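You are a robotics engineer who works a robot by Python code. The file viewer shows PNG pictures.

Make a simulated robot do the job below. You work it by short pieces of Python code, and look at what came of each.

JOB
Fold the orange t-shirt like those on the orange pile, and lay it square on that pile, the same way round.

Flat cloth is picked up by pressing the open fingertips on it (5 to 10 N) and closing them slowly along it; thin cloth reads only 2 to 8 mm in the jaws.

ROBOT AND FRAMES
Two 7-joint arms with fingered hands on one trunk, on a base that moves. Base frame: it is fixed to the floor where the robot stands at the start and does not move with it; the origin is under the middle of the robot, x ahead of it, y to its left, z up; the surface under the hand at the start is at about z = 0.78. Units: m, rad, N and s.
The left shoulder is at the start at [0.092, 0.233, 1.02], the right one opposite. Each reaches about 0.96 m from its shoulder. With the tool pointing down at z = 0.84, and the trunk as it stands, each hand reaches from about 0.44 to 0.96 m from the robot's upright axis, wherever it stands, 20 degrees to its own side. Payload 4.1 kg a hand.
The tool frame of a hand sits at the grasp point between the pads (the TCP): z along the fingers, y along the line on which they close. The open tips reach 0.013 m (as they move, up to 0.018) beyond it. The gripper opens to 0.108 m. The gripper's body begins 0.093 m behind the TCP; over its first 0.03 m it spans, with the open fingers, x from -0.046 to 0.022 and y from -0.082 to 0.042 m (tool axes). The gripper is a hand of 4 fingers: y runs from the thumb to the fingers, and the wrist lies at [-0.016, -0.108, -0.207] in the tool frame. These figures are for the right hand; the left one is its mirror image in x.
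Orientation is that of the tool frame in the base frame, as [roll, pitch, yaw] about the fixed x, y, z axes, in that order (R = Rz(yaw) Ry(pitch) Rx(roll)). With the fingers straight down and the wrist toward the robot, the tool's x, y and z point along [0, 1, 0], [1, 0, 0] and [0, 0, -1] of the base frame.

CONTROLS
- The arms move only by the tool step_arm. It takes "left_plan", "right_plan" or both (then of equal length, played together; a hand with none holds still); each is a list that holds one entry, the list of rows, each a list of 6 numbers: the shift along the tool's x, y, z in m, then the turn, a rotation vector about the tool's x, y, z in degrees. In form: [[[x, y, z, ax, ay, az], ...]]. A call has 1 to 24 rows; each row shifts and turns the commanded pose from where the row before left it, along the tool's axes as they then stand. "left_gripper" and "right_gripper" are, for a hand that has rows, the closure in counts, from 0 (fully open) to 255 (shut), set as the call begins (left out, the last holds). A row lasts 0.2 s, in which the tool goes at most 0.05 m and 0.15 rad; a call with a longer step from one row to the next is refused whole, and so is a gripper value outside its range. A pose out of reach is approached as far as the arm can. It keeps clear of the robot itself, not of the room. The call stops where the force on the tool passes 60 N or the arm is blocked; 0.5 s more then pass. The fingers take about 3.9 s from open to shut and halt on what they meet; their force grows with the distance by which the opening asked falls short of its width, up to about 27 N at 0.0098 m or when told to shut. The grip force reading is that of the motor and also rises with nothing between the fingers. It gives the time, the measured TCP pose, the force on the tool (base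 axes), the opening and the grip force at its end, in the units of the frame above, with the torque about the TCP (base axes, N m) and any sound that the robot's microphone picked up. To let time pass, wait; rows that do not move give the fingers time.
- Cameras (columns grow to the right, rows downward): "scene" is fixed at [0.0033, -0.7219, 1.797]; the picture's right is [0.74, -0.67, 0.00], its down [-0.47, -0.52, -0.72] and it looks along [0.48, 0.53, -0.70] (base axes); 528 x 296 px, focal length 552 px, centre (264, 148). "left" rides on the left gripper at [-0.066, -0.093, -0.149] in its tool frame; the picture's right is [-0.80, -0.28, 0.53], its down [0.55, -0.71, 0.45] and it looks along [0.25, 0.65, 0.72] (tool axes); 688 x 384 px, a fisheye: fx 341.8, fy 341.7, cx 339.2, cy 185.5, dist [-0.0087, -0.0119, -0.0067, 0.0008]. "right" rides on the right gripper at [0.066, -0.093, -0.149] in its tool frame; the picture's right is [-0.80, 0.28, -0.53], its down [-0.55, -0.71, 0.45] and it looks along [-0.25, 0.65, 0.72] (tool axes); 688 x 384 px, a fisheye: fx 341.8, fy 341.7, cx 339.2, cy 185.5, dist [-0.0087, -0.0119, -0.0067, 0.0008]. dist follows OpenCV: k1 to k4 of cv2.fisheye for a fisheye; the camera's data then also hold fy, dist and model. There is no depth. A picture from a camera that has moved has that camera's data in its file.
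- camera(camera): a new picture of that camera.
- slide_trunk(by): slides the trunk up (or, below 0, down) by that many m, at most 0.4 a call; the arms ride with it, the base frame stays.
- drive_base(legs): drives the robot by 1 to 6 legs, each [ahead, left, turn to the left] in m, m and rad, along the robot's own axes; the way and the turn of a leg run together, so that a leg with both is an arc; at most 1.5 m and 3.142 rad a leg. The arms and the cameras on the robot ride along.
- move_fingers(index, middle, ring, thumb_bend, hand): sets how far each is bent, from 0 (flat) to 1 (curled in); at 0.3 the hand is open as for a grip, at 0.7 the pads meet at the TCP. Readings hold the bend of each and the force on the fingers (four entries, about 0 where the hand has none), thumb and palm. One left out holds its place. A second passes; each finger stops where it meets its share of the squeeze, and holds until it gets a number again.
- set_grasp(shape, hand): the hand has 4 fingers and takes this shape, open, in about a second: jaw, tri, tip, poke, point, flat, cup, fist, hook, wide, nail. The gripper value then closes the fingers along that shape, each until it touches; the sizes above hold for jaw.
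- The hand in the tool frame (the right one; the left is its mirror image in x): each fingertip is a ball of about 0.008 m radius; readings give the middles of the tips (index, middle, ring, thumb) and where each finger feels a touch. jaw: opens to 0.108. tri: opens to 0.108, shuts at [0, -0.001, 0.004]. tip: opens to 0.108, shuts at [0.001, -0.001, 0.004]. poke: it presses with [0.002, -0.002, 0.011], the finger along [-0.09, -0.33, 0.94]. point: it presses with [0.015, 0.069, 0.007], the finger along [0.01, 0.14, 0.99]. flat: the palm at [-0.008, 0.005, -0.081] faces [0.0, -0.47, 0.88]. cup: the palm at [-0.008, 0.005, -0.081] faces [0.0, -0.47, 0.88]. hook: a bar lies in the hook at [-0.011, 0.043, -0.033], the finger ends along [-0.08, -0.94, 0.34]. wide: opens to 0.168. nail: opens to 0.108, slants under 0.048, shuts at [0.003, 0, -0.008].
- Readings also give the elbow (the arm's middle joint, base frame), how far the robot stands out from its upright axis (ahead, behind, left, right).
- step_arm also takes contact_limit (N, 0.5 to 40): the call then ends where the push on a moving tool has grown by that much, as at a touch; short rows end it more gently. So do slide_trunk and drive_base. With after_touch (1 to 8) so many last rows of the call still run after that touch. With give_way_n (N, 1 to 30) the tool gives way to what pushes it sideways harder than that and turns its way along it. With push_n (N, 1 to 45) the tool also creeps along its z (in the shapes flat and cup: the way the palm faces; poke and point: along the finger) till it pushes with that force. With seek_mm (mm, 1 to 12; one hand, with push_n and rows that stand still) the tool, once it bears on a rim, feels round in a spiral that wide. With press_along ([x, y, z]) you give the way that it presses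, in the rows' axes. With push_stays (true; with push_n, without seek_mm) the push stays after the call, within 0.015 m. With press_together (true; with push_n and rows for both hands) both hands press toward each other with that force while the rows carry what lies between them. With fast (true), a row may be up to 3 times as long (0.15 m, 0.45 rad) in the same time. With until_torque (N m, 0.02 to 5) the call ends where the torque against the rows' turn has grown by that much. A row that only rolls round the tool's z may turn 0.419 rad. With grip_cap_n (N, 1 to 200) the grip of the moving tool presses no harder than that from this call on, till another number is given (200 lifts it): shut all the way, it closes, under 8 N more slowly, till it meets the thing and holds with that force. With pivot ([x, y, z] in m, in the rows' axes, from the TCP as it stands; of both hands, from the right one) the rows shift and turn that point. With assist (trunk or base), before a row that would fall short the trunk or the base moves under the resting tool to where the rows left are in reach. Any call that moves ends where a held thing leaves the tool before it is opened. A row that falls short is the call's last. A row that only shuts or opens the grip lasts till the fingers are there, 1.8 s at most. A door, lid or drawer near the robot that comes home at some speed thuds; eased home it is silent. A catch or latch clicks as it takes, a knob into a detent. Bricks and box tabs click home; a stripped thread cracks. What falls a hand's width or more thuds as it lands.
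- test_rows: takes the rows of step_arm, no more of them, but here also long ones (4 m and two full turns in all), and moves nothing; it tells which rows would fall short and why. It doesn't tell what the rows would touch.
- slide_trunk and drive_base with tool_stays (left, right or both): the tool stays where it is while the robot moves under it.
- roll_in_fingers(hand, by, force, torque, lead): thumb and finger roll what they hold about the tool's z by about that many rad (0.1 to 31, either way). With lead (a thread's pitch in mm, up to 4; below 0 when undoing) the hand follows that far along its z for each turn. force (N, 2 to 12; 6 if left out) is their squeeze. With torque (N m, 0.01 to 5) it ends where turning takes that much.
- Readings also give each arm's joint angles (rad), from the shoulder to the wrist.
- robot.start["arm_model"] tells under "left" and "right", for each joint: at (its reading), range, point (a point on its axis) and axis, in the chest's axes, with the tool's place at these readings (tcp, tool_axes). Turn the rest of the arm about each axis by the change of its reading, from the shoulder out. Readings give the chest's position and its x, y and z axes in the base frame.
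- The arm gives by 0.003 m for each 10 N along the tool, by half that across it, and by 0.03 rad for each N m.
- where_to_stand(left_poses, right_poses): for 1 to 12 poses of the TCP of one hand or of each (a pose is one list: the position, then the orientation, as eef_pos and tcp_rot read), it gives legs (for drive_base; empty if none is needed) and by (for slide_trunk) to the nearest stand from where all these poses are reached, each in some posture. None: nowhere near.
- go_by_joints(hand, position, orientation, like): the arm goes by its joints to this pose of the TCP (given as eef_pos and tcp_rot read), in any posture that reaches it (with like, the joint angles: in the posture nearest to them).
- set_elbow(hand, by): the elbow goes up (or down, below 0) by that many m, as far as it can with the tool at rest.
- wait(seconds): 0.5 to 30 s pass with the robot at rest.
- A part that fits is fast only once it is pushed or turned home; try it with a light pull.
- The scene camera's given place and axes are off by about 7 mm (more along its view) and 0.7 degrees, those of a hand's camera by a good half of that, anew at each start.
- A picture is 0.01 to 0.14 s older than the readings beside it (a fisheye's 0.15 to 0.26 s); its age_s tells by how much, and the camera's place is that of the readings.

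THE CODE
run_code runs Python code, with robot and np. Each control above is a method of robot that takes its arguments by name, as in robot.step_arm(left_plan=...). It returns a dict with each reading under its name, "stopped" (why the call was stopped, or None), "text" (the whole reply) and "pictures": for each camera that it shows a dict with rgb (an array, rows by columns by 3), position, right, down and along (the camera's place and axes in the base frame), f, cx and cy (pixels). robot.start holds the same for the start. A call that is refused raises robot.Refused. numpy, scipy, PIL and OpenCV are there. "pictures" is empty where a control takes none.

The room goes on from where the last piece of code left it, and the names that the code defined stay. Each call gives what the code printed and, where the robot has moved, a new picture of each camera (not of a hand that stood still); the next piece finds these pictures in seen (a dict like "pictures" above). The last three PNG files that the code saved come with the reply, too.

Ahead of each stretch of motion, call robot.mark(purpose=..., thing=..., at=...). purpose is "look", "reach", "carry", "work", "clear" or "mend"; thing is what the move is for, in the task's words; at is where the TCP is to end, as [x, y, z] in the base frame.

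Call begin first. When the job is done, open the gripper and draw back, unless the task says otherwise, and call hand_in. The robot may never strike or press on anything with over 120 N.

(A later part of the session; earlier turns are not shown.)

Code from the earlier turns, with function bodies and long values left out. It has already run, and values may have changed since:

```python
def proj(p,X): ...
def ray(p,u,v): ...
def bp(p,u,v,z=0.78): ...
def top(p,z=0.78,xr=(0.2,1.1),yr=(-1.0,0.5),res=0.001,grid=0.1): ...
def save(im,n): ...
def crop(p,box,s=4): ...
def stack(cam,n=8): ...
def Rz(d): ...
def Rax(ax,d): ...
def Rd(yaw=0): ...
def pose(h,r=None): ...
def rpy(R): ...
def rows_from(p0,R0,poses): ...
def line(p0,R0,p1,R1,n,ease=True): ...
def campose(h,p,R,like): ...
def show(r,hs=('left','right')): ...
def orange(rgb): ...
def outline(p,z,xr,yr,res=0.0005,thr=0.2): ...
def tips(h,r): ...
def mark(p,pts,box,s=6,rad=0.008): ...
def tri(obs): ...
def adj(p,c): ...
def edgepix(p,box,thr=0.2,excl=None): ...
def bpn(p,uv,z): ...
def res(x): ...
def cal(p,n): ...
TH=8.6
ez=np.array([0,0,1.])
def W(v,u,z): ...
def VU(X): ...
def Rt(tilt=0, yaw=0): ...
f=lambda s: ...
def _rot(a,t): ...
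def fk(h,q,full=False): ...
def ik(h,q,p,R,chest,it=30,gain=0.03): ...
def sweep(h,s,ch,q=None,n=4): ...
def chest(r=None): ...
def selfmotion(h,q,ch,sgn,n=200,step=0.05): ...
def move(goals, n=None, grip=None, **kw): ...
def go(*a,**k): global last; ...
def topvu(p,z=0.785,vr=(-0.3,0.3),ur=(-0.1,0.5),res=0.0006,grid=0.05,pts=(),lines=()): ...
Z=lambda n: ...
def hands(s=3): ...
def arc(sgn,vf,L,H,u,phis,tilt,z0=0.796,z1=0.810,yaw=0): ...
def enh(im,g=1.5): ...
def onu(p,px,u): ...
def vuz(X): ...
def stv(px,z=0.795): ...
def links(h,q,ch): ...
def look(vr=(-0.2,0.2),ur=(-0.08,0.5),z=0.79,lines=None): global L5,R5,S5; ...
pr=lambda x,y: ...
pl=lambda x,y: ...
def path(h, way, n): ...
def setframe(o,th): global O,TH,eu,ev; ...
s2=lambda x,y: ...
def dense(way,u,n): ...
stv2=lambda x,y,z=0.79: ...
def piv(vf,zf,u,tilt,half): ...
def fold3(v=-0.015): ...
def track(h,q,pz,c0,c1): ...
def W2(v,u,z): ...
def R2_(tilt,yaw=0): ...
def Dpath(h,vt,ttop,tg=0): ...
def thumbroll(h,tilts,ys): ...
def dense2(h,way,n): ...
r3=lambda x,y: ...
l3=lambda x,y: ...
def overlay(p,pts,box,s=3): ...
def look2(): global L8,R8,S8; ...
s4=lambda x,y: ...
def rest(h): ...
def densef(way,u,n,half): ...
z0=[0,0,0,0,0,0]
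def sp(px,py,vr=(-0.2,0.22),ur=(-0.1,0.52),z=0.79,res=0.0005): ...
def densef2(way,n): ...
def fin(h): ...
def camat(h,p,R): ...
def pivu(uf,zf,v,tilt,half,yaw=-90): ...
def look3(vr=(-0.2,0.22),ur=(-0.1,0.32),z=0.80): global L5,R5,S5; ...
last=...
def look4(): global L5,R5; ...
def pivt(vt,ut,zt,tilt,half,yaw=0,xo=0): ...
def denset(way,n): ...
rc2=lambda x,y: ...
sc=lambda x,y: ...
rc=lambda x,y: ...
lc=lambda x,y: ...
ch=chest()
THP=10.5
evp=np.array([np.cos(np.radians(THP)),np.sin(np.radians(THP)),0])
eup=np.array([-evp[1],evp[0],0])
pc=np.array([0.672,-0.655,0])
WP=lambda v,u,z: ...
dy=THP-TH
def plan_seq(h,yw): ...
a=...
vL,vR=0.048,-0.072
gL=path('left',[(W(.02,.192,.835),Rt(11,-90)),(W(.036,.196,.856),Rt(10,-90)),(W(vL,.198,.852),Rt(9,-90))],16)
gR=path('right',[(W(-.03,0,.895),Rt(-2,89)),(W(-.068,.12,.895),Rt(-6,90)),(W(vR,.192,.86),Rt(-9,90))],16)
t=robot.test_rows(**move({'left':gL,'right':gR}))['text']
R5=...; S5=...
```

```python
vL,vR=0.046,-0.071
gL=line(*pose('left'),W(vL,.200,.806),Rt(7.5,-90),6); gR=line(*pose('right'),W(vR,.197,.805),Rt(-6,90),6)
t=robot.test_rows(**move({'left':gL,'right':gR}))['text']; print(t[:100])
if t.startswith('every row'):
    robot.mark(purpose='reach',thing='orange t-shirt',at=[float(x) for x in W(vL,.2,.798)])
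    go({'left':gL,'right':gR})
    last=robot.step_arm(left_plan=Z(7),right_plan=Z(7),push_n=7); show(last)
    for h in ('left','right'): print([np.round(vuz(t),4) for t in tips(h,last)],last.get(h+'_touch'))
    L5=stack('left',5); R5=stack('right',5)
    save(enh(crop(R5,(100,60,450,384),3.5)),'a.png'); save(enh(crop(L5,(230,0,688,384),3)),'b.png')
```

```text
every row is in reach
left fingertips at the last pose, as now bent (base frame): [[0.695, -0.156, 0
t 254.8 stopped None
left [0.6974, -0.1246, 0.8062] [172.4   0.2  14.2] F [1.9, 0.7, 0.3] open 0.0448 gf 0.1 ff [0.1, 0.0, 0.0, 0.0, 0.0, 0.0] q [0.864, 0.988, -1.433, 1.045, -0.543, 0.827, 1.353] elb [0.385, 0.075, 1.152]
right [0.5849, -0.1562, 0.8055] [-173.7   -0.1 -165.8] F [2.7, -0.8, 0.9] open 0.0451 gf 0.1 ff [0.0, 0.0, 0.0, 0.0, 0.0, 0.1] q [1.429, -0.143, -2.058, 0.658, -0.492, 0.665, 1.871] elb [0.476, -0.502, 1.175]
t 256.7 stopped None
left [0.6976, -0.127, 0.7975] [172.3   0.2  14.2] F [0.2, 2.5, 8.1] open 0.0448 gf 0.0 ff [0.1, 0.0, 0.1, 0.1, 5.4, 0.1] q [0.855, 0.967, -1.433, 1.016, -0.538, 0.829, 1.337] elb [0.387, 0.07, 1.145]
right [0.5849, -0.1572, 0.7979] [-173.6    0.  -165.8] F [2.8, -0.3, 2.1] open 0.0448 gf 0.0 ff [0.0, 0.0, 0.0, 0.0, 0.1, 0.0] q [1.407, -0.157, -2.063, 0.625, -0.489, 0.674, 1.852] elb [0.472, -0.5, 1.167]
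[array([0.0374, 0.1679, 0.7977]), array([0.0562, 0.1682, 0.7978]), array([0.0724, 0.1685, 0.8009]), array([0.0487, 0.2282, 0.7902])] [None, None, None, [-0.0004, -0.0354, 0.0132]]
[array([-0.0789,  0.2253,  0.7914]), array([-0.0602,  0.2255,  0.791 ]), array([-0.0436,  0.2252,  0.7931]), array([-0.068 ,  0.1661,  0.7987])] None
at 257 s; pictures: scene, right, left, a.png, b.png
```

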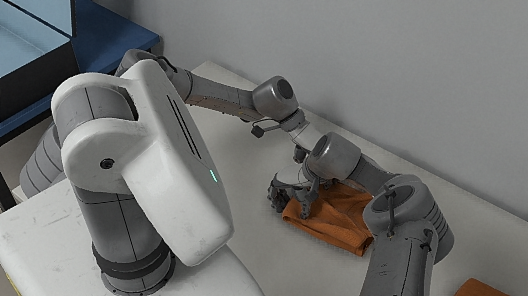

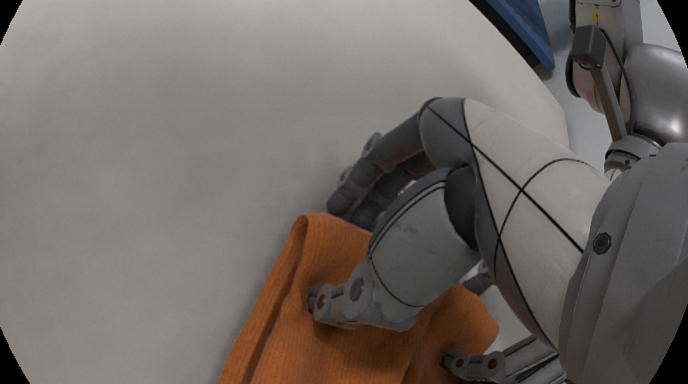

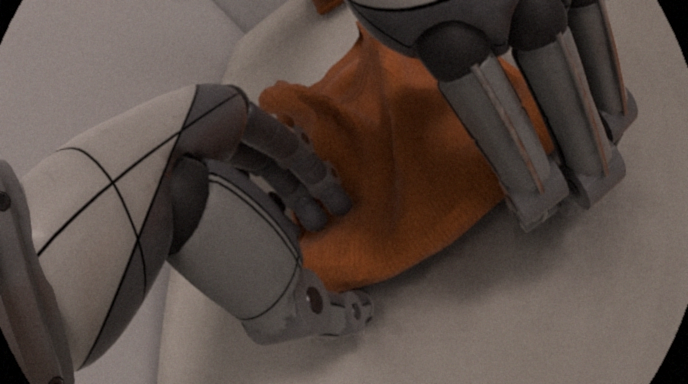

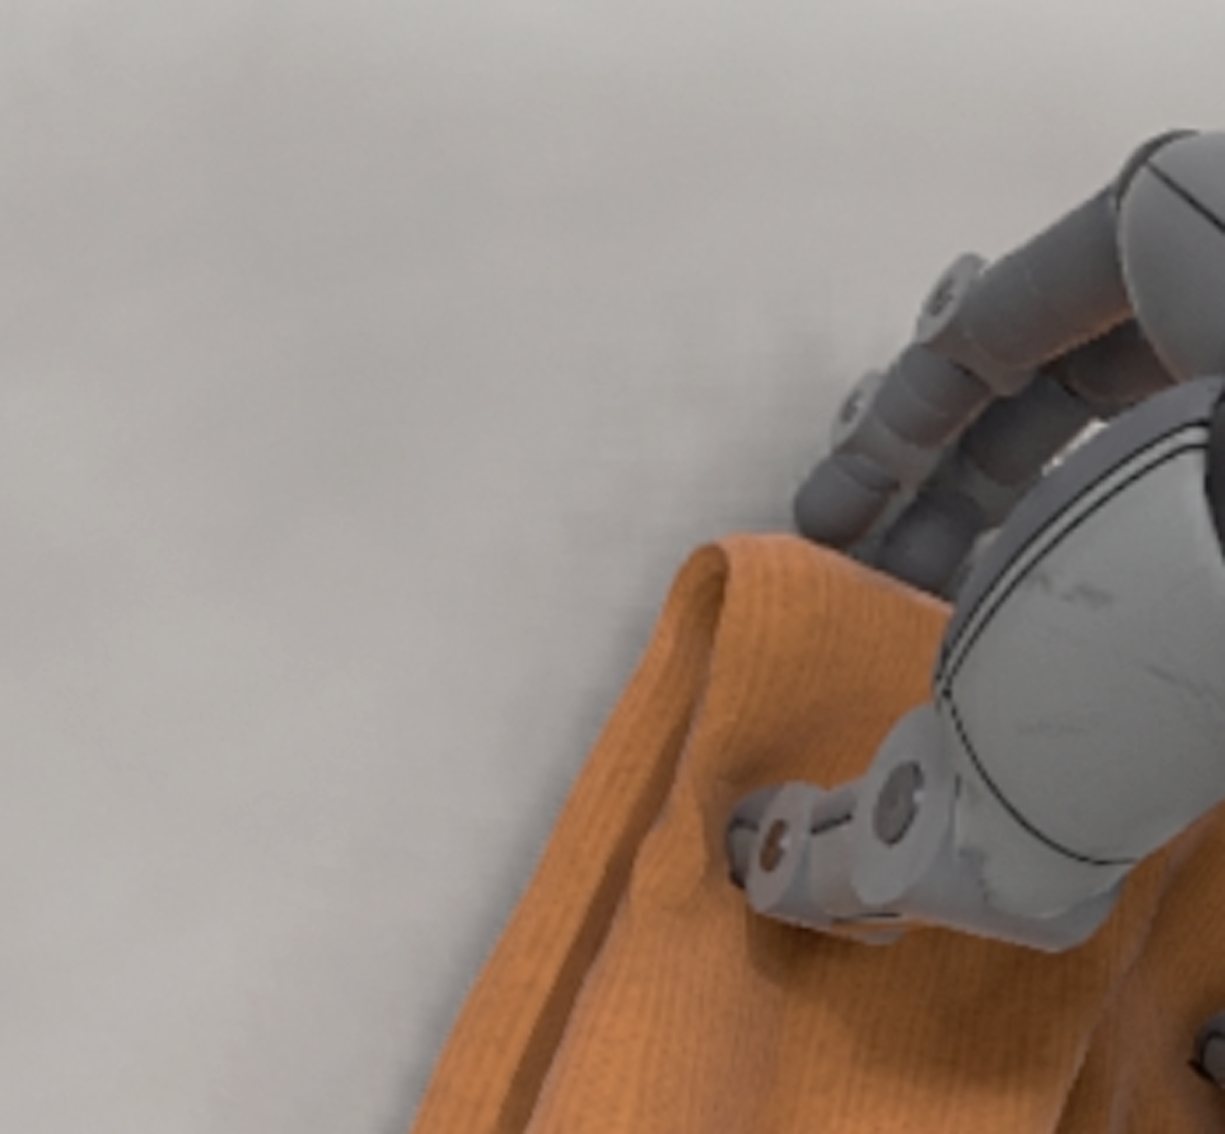

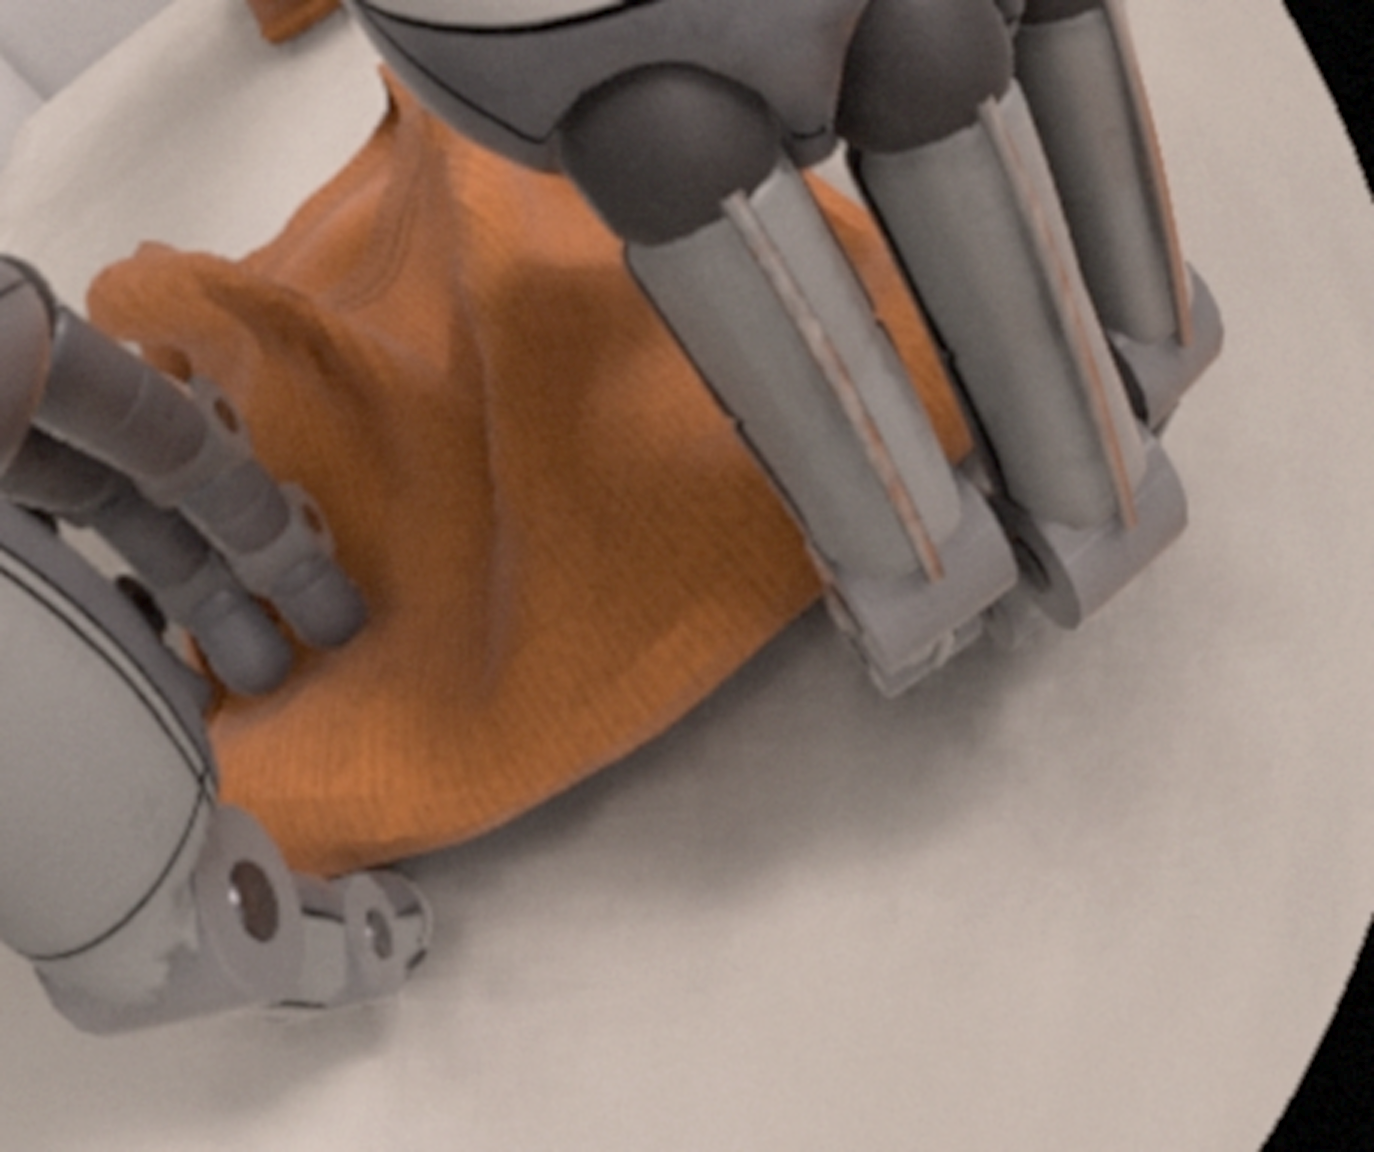

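```python
def close_rows(h,inner_sign,t0,t1,yaw,dz=0):
    p0,R0_=pose(h); h0=0.0305; h1=0.0115
    off=lambda hf:np.array([0,inner_sign*hf,0.0035])
    X=p0+R0_@off(h0); P=lambda tl,hf,d:(X-d*ez-Rt(tl,yaw)@off(hf),Rt(tl,yaw))
    ps=[]
    for i in range(1,8):
        hf=h0+(h1-h0)*i/7; tl=np.sign(t0)*min(abs(t1),np.degrees(np.arcsin(np.sin(np.radians(abs(t0)))*h0/hf))); ps.append(P(tl,hf,dz))
    s=P(t0,h0,0); return [list(r) for r in rows_from(s[0],s[1],ps)]
rl=close_rows('left',+1,7.7,13,-90); rr=close_rows('right',-1,-6.4,-11,90,0.0015)
print(np.round(rl,4),np.round(rr,4))
robot.mark(purpose='work',thing='orange t-shirt',at=[float(x) for x in W(vL,.18,.797)])
last=robot.step_arm(left_plan=[rl+[z0]*5],right_plan=[rr+[z0]*5],left_gripper=255,right_gripper=255,push_n=7); show(last)
for h in ('left','right'): print([np.round(vuz(t),4) for t in tips(h,last)],last.get(h+'_touch'))
L5=stack('left',5); R5=stack('right',5)
save(enh(crop(R5,(100,60,450,384),3.5)),'a.png'); save(enh(crop(L5,(230,0,688,384),3)),'b.png')
```

```text
[[-0.      0.0027  0.0004 -0.7574  0.     -0.    ]
 [ 0.      0.0027  0.0004 -0.9235 -0.     -0.    ]
 [ 0.      0.0026  0.0004 -1.1512  0.      0.    ]
 [ 0.      0.0026  0.0005 -1.4757 -0.      0.    ]
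 [-0.      0.0027  0.0003 -0.9922  0.     -0.    ]
 [ 0.      0.0027  0.      0.      0.      0.    ]
 [ 0.      0.0027 -0.      0.      0.      0.    ]] [[-0.     -0.0025  0.0018  0.6282 -0.      0.    ]
 [ 0.     -0.0027  0.0003  0.7654  0.      0.    ]
 [-0.     -0.0027  0.0004  0.9532  0.     -0.    ]
 [-0.     -0.0026  0.0004  1.2202  0.      0.    ]
 [-0.     -0.0027  0.0003  1.033  -0.      0.    ]
 [ 0.     -0.0027  0.      0.      0.      0.    ]
 [-0.     -0.0027 -0.      0.      0.      0.    ]]
t 259.6 stopped None
left [0.7019, -0.1453, 0.7984] [167.2   0.2  14.2] F [-0.7, 0.5, 6.9] open 0.005 gf 27.2 ff [0.0, 0.1, 0.0, 0.0, 0.1, 0.0] q [0.817, 0.93, -1.375, 0.988, -0.478, 0.857, 1.271] elb [0.384, 0.063, 1.128]
right [0.5897, -0.1752, 0.7964] [-169.4    0.1 -166.2] F [2.5, 0.4, 7.1] open 0.0 gf 26.9 ff [0.1, 0.0, 0.0, 0.1, 0.0, 0.0] q [1.443, -0.15, -2.114, 0.644, -0.513, 0.686, 1.92] elb [0.476, -0.5, 1.178]
[array([0.039 , 0.1669, 0.7971]), array([0.0549, 0.1695, 0.7964]), array([0.0716, 0.1738, 0.7977]), array([0.0443, 0.1884, 0.7944])] None
[array([-0.079 ,  0.1801,  0.7909]), array([-0.0624,  0.181 ,  0.7909]), array([-0.0424,  0.179 ,  0.7954]), array([-0.0709,  0.1618,  0.7946])] None
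at 260 s; pictures: scene, right, left, a.png, b.png
```

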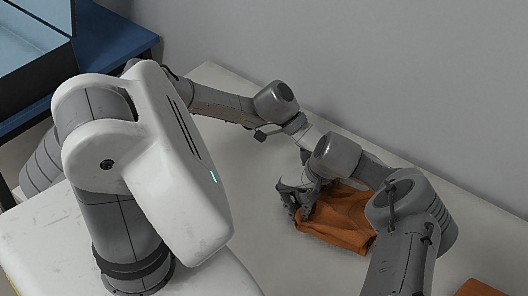

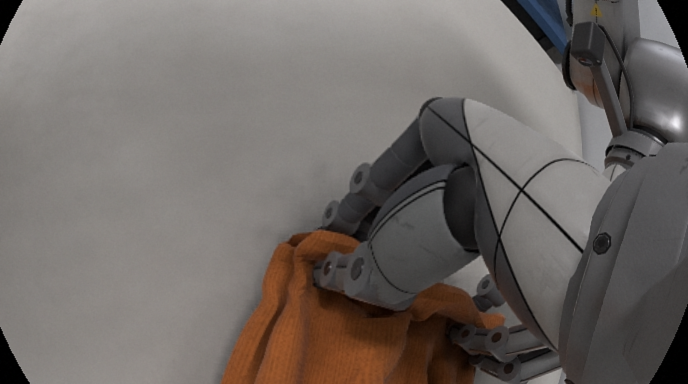

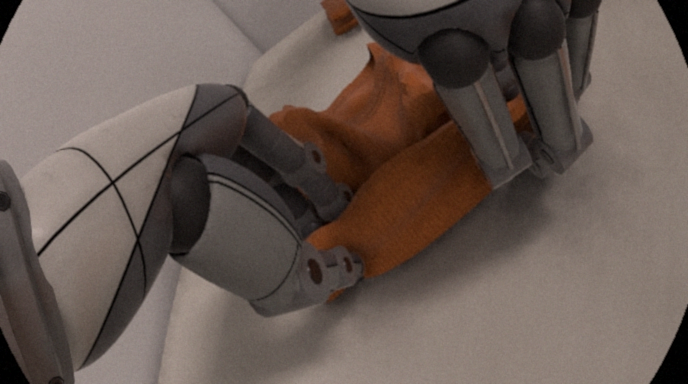

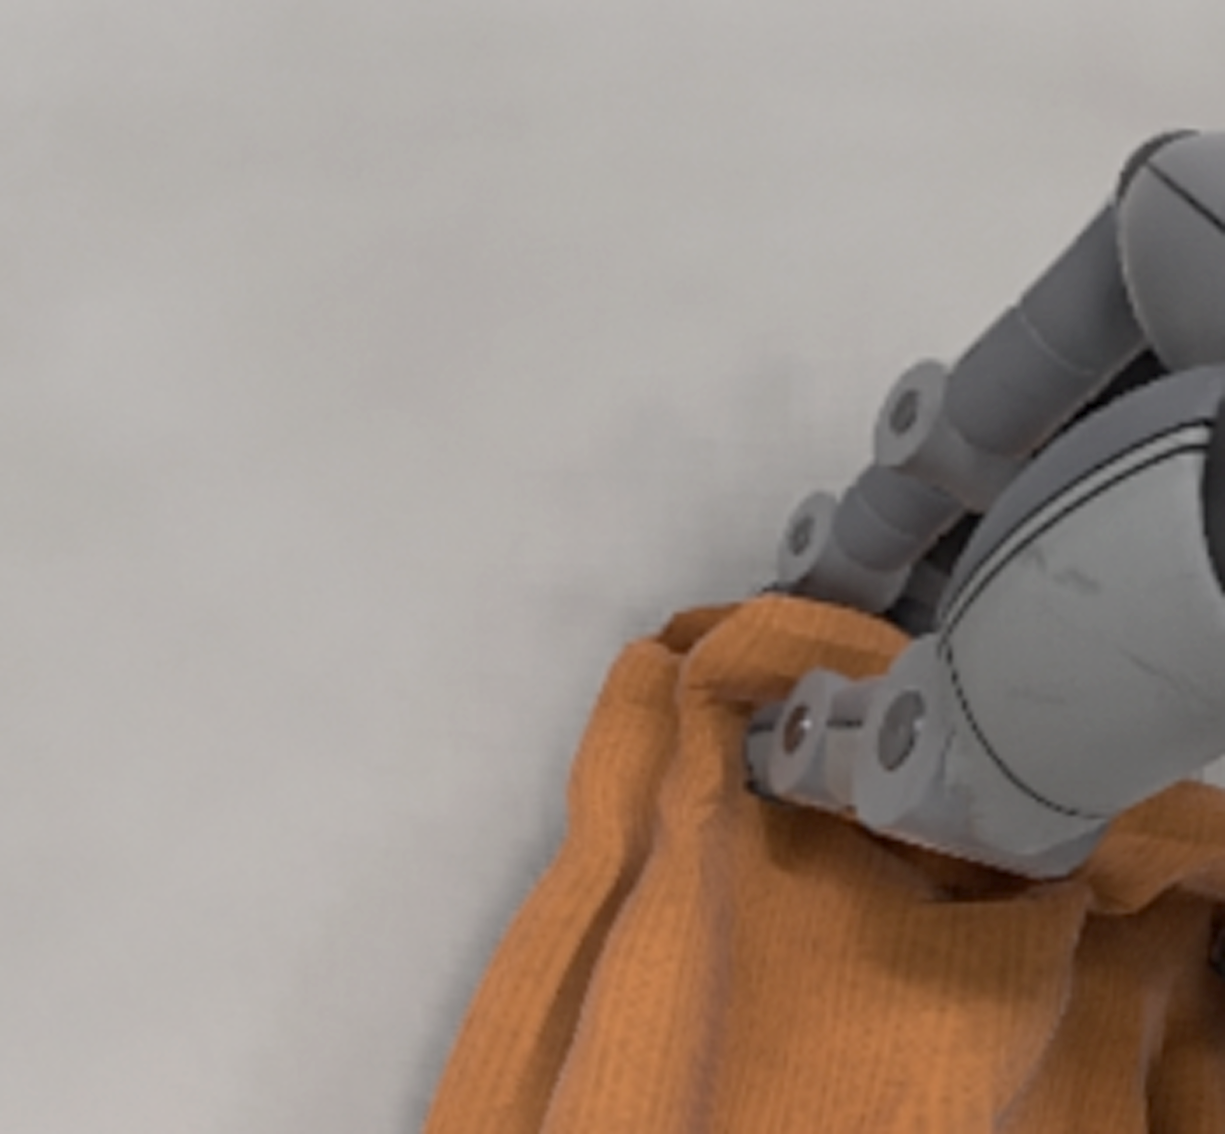

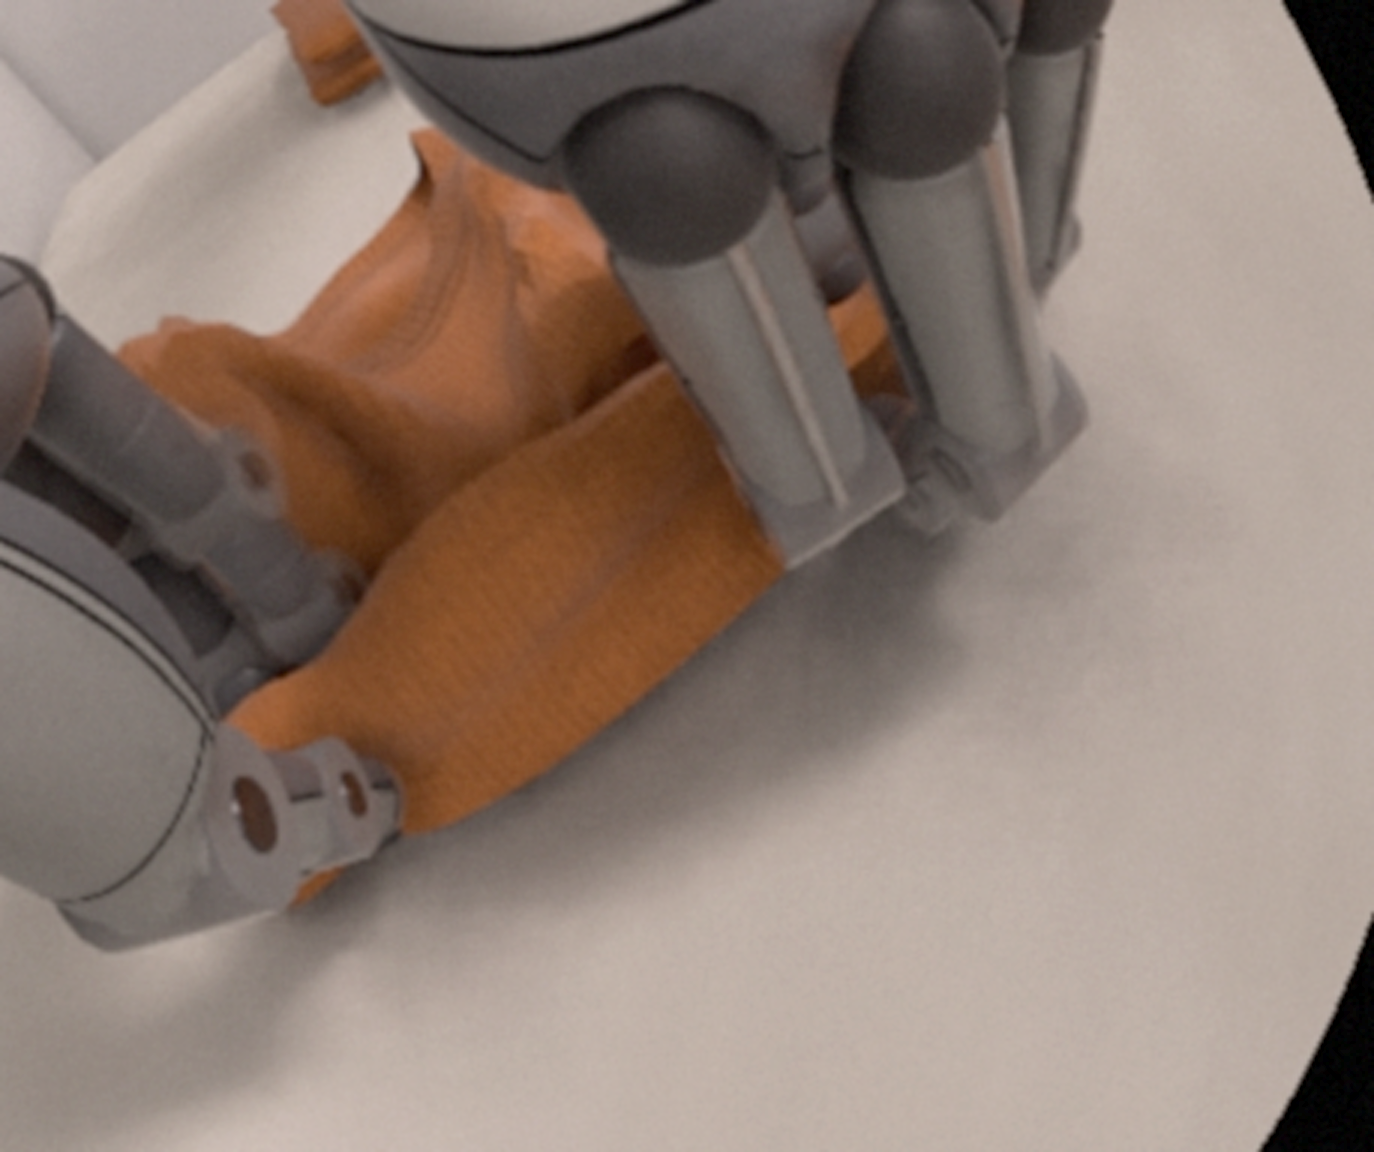

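```python
a=vuz(pose('left')[0]); b=vuz(pose('right')[0]); print(a,b)
gL=dense2('left',[(a[0],a[1],a[2],12.8,-90),(a[0],.175,.83,14,-90),(a[0],.170,.87,16,-90)],7)
gR=dense2('right',[(b[0],b[1],b[2],-10.6,90),(b[0],.172,.829,-10,90),(b[0],.168,.869,-10,90)],7)
t=robot.test_rows(**move({'left':gL,'right':gR}))['text']; print(t[:100])
def look5(sb=(265,120,415,275)):
    global S5,L5,R5
    L5=stack('left',5); R5=stack('right',5); S5=stack('scene',8)
    save(enh(crop(R5,(100,60,560,384),2.8)),'a.png'); save(enh(crop(L5,(200,0,688,384),2.6)),'b.png'); save(enh(crop(S5,sb,6)),'s.png')
if t.startswith('every row'):
    robot.mark(purpose='carry',thing='orange t-shirt',at=[float(x) for x in gL[-1][0]])
    go({'left':gL,'right':gR}); look5()
```

```text
[0.0456 0.179  0.7984] [-0.0705  0.1775  0.7964]
every row is in reach
left fingertips at the last pose, as now bent (base frame): [[0.696, -0.166, 0
t 261.8 stopped None
left [0.7042, -0.1532, 0.866] [164.    0.1  14.3] F [1.1, -0.6, -1.2] open 0.003 gf 27.2 ff [0.0, 0.0, 0.0, 0.1, 0.0, 0.0] q [0.857, 1.04, -1.34, 1.159, -0.476, 0.841, 1.358] elb [0.376, 0.088, 1.164]
right [0.5925, -0.1851, 0.866] [-169.7   -0.2 -165.5] F [1.3, 0.9, -1.5] open 0.0 gf 27.0 ff [0.0, 0.1, 0.1, 0.1, 0.0, 0.1] q [1.536, -0.009, -1.913, 0.85, -0.754, 0.731, 2.091] elb [0.503, -0.533, 1.227]
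at 262 s; pictures: scene, right, left, a.png, b.png, s.png
```

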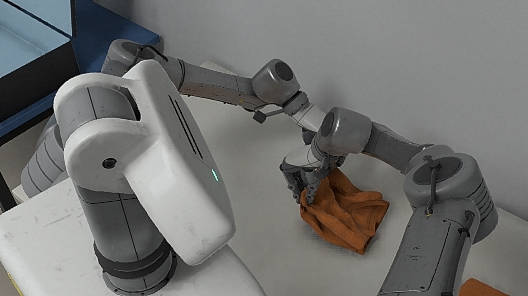

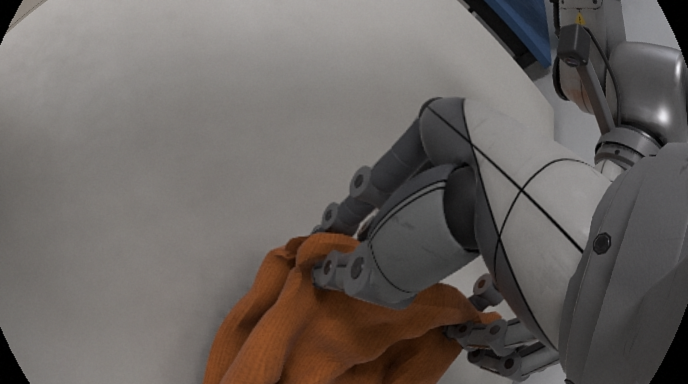

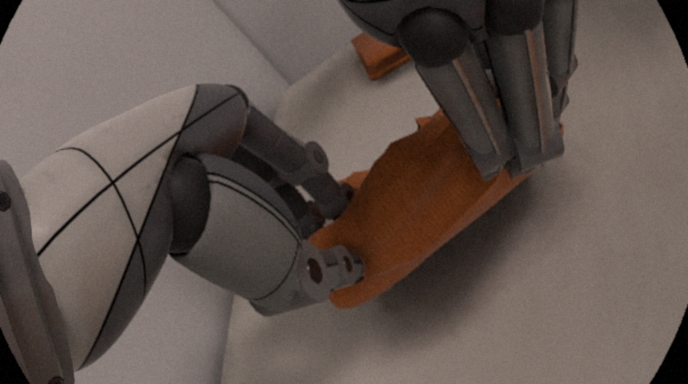

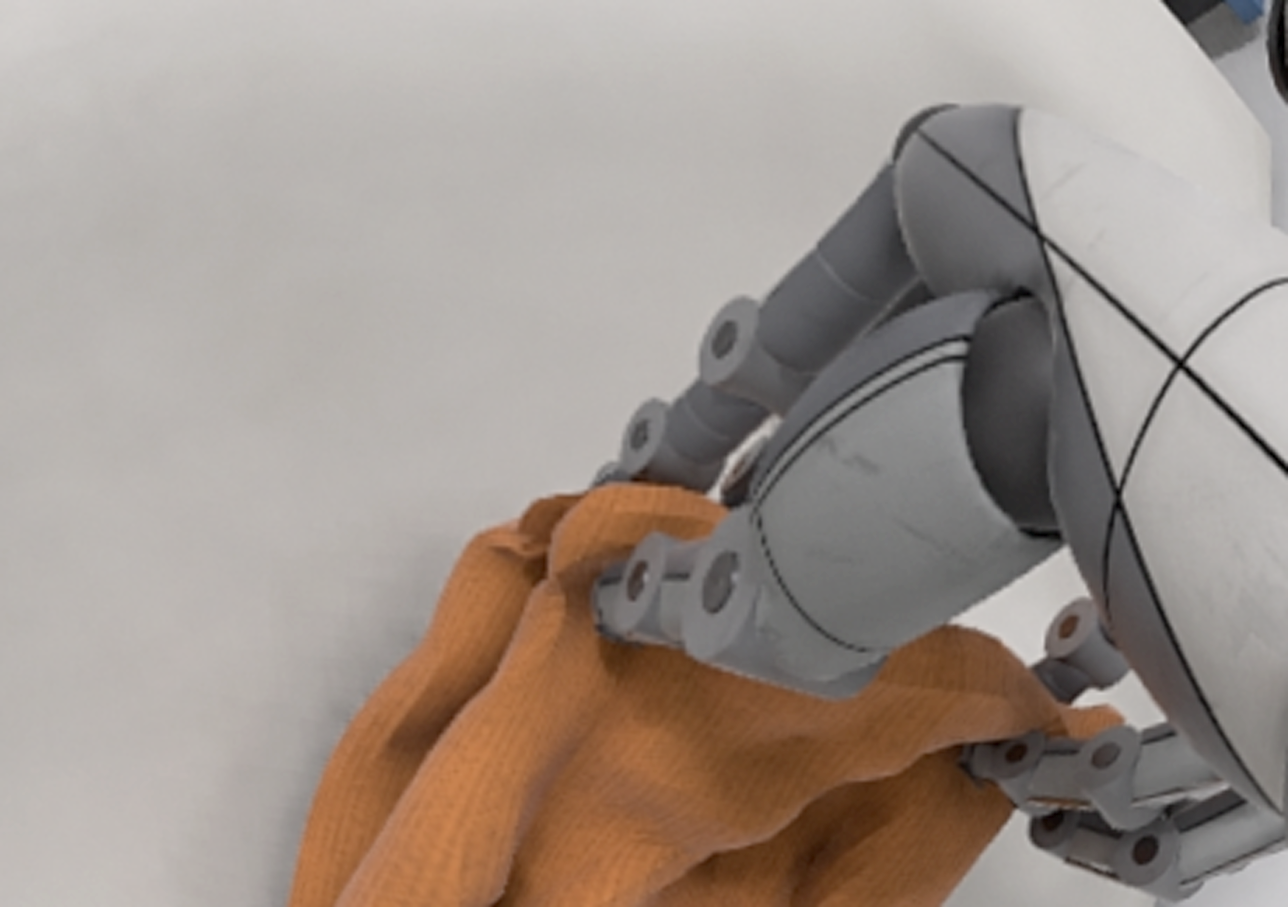

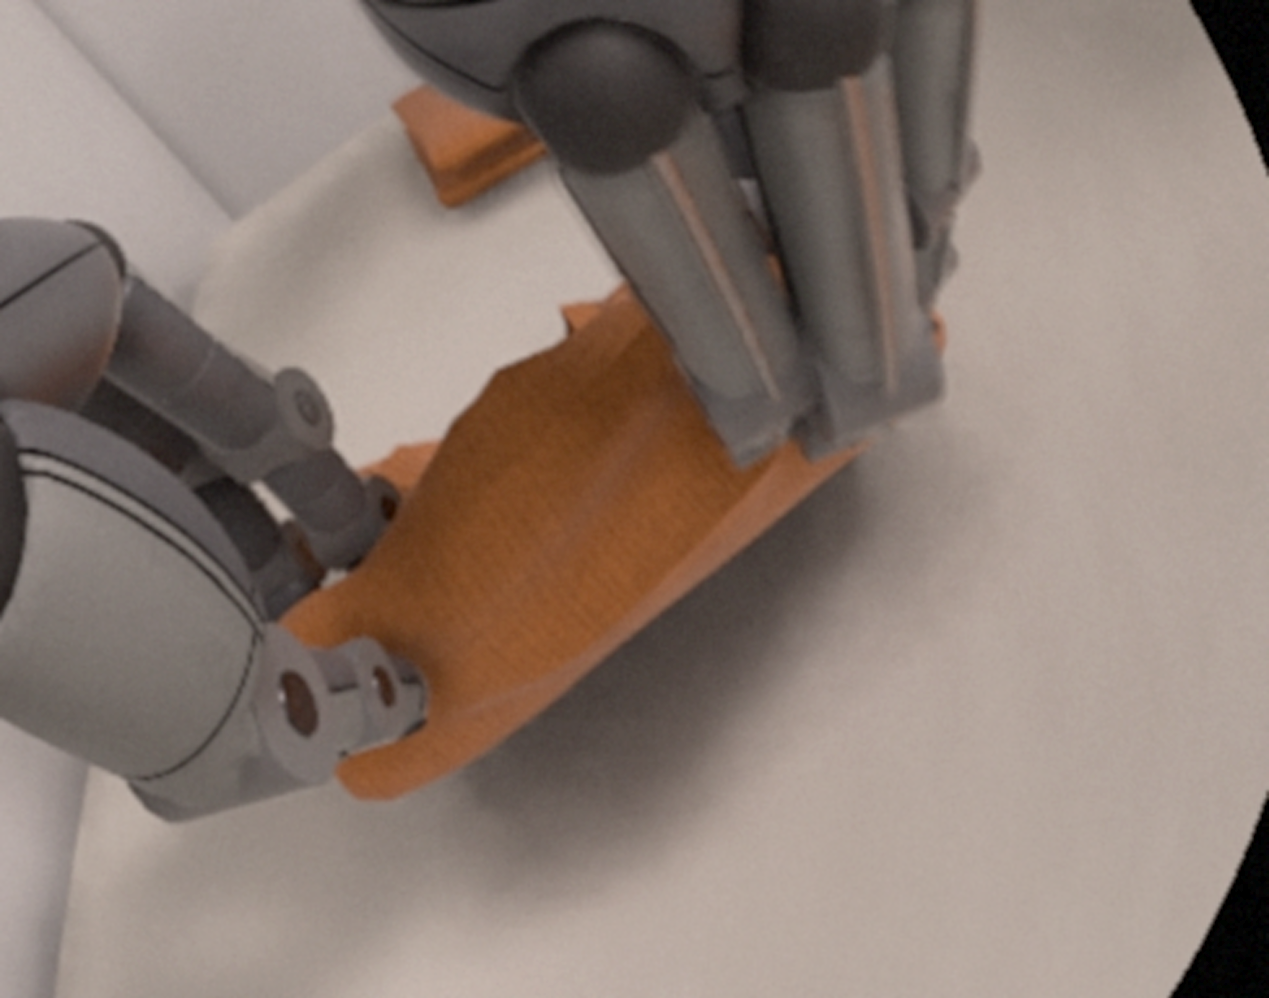

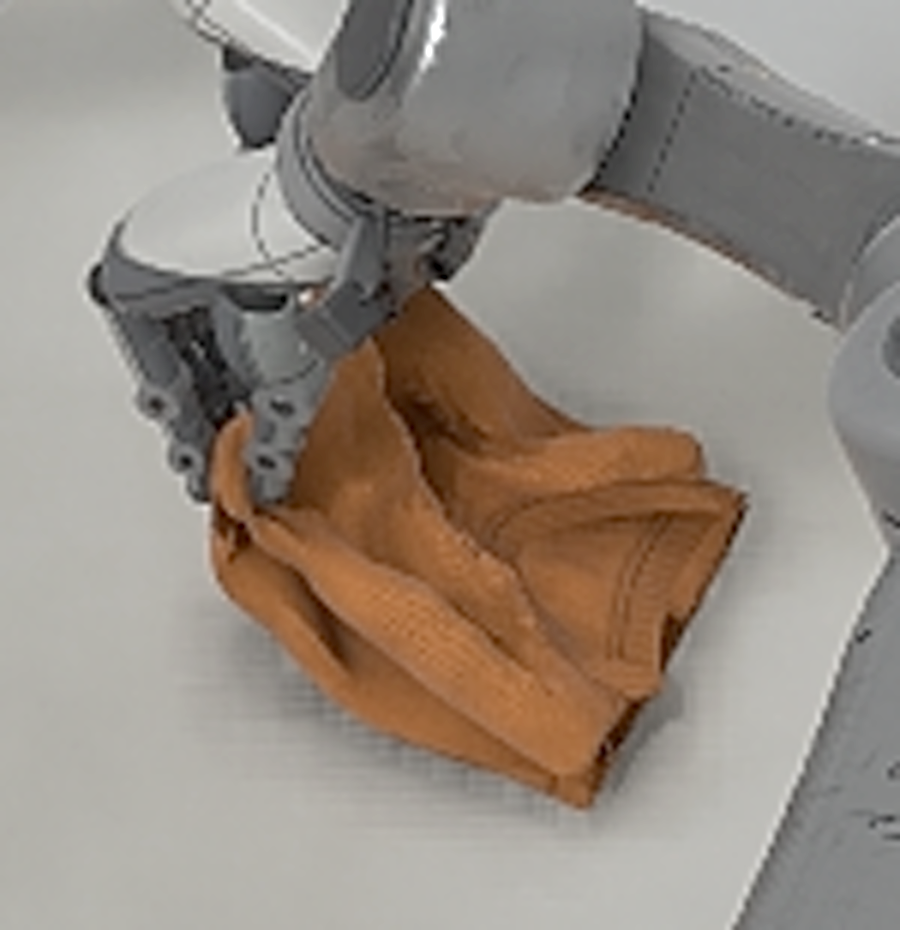

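```python
a=vuz(pose('left')[0]); b=vuz(pose('right')[0])
gL=dense2('left',[(a[0],a[1],a[2],16,-90),(a[0],.160,.93,18,-90),(a[0],.14,.985,20,-90),(a[0]-.004,.10,1.02,22,-90)],12)
gR=dense2('right',[(b[0],b[1],b[2],-10,90),(b[0],.158,.93,-10,90),(b[0],.138,.985,-10,90),(b[0]-.004,.098,1.02,-10,90)],12)
t=robot.test_rows(**move({'left':gL,'right':gR}))['text']; print(t[:100])
if t.startswith('every row'):
    robot.mark(purpose='carry',thing='orange t-shirt',at=[float(x) for x in gL[-1][0]])
    go({'left':gL,'right':gR}); look5((270,90,440,270))
```

```text
every row is in reach
left fingertips at the last pose, as now bent (base frame): [[0.707, -0.237, 1
t 265.2 stopped None
left [0.7168, -0.2238, 1.0204] [157.9  -0.1  14.2] F [0.5, -1.9, -1.3] open 0.0012 gf 26.8 ff [0.0, 0.1, 0.0, 0.0, 0.0, 0.0] q [1.035, 1.141, -1.3, 1.407, -0.485, 0.784, 1.614] elb [0.387, 0.098, 1.231]
right [0.6045, -0.2537, 1.02] [-170.2    0.3 -165.9] F [2.4, -0.3, -1.6] open 0.0 gf 27.4 ff [0.0, 0.0, 0.0, 0.0, 0.0, 0.0] q [1.77, 0.316, -1.833, 1.239, -0.756, 0.78, 2.213] elb [0.525, -0.619, 1.354]
at 267 s; pictures: scene, right, left, a.png, b.png, s.png
```

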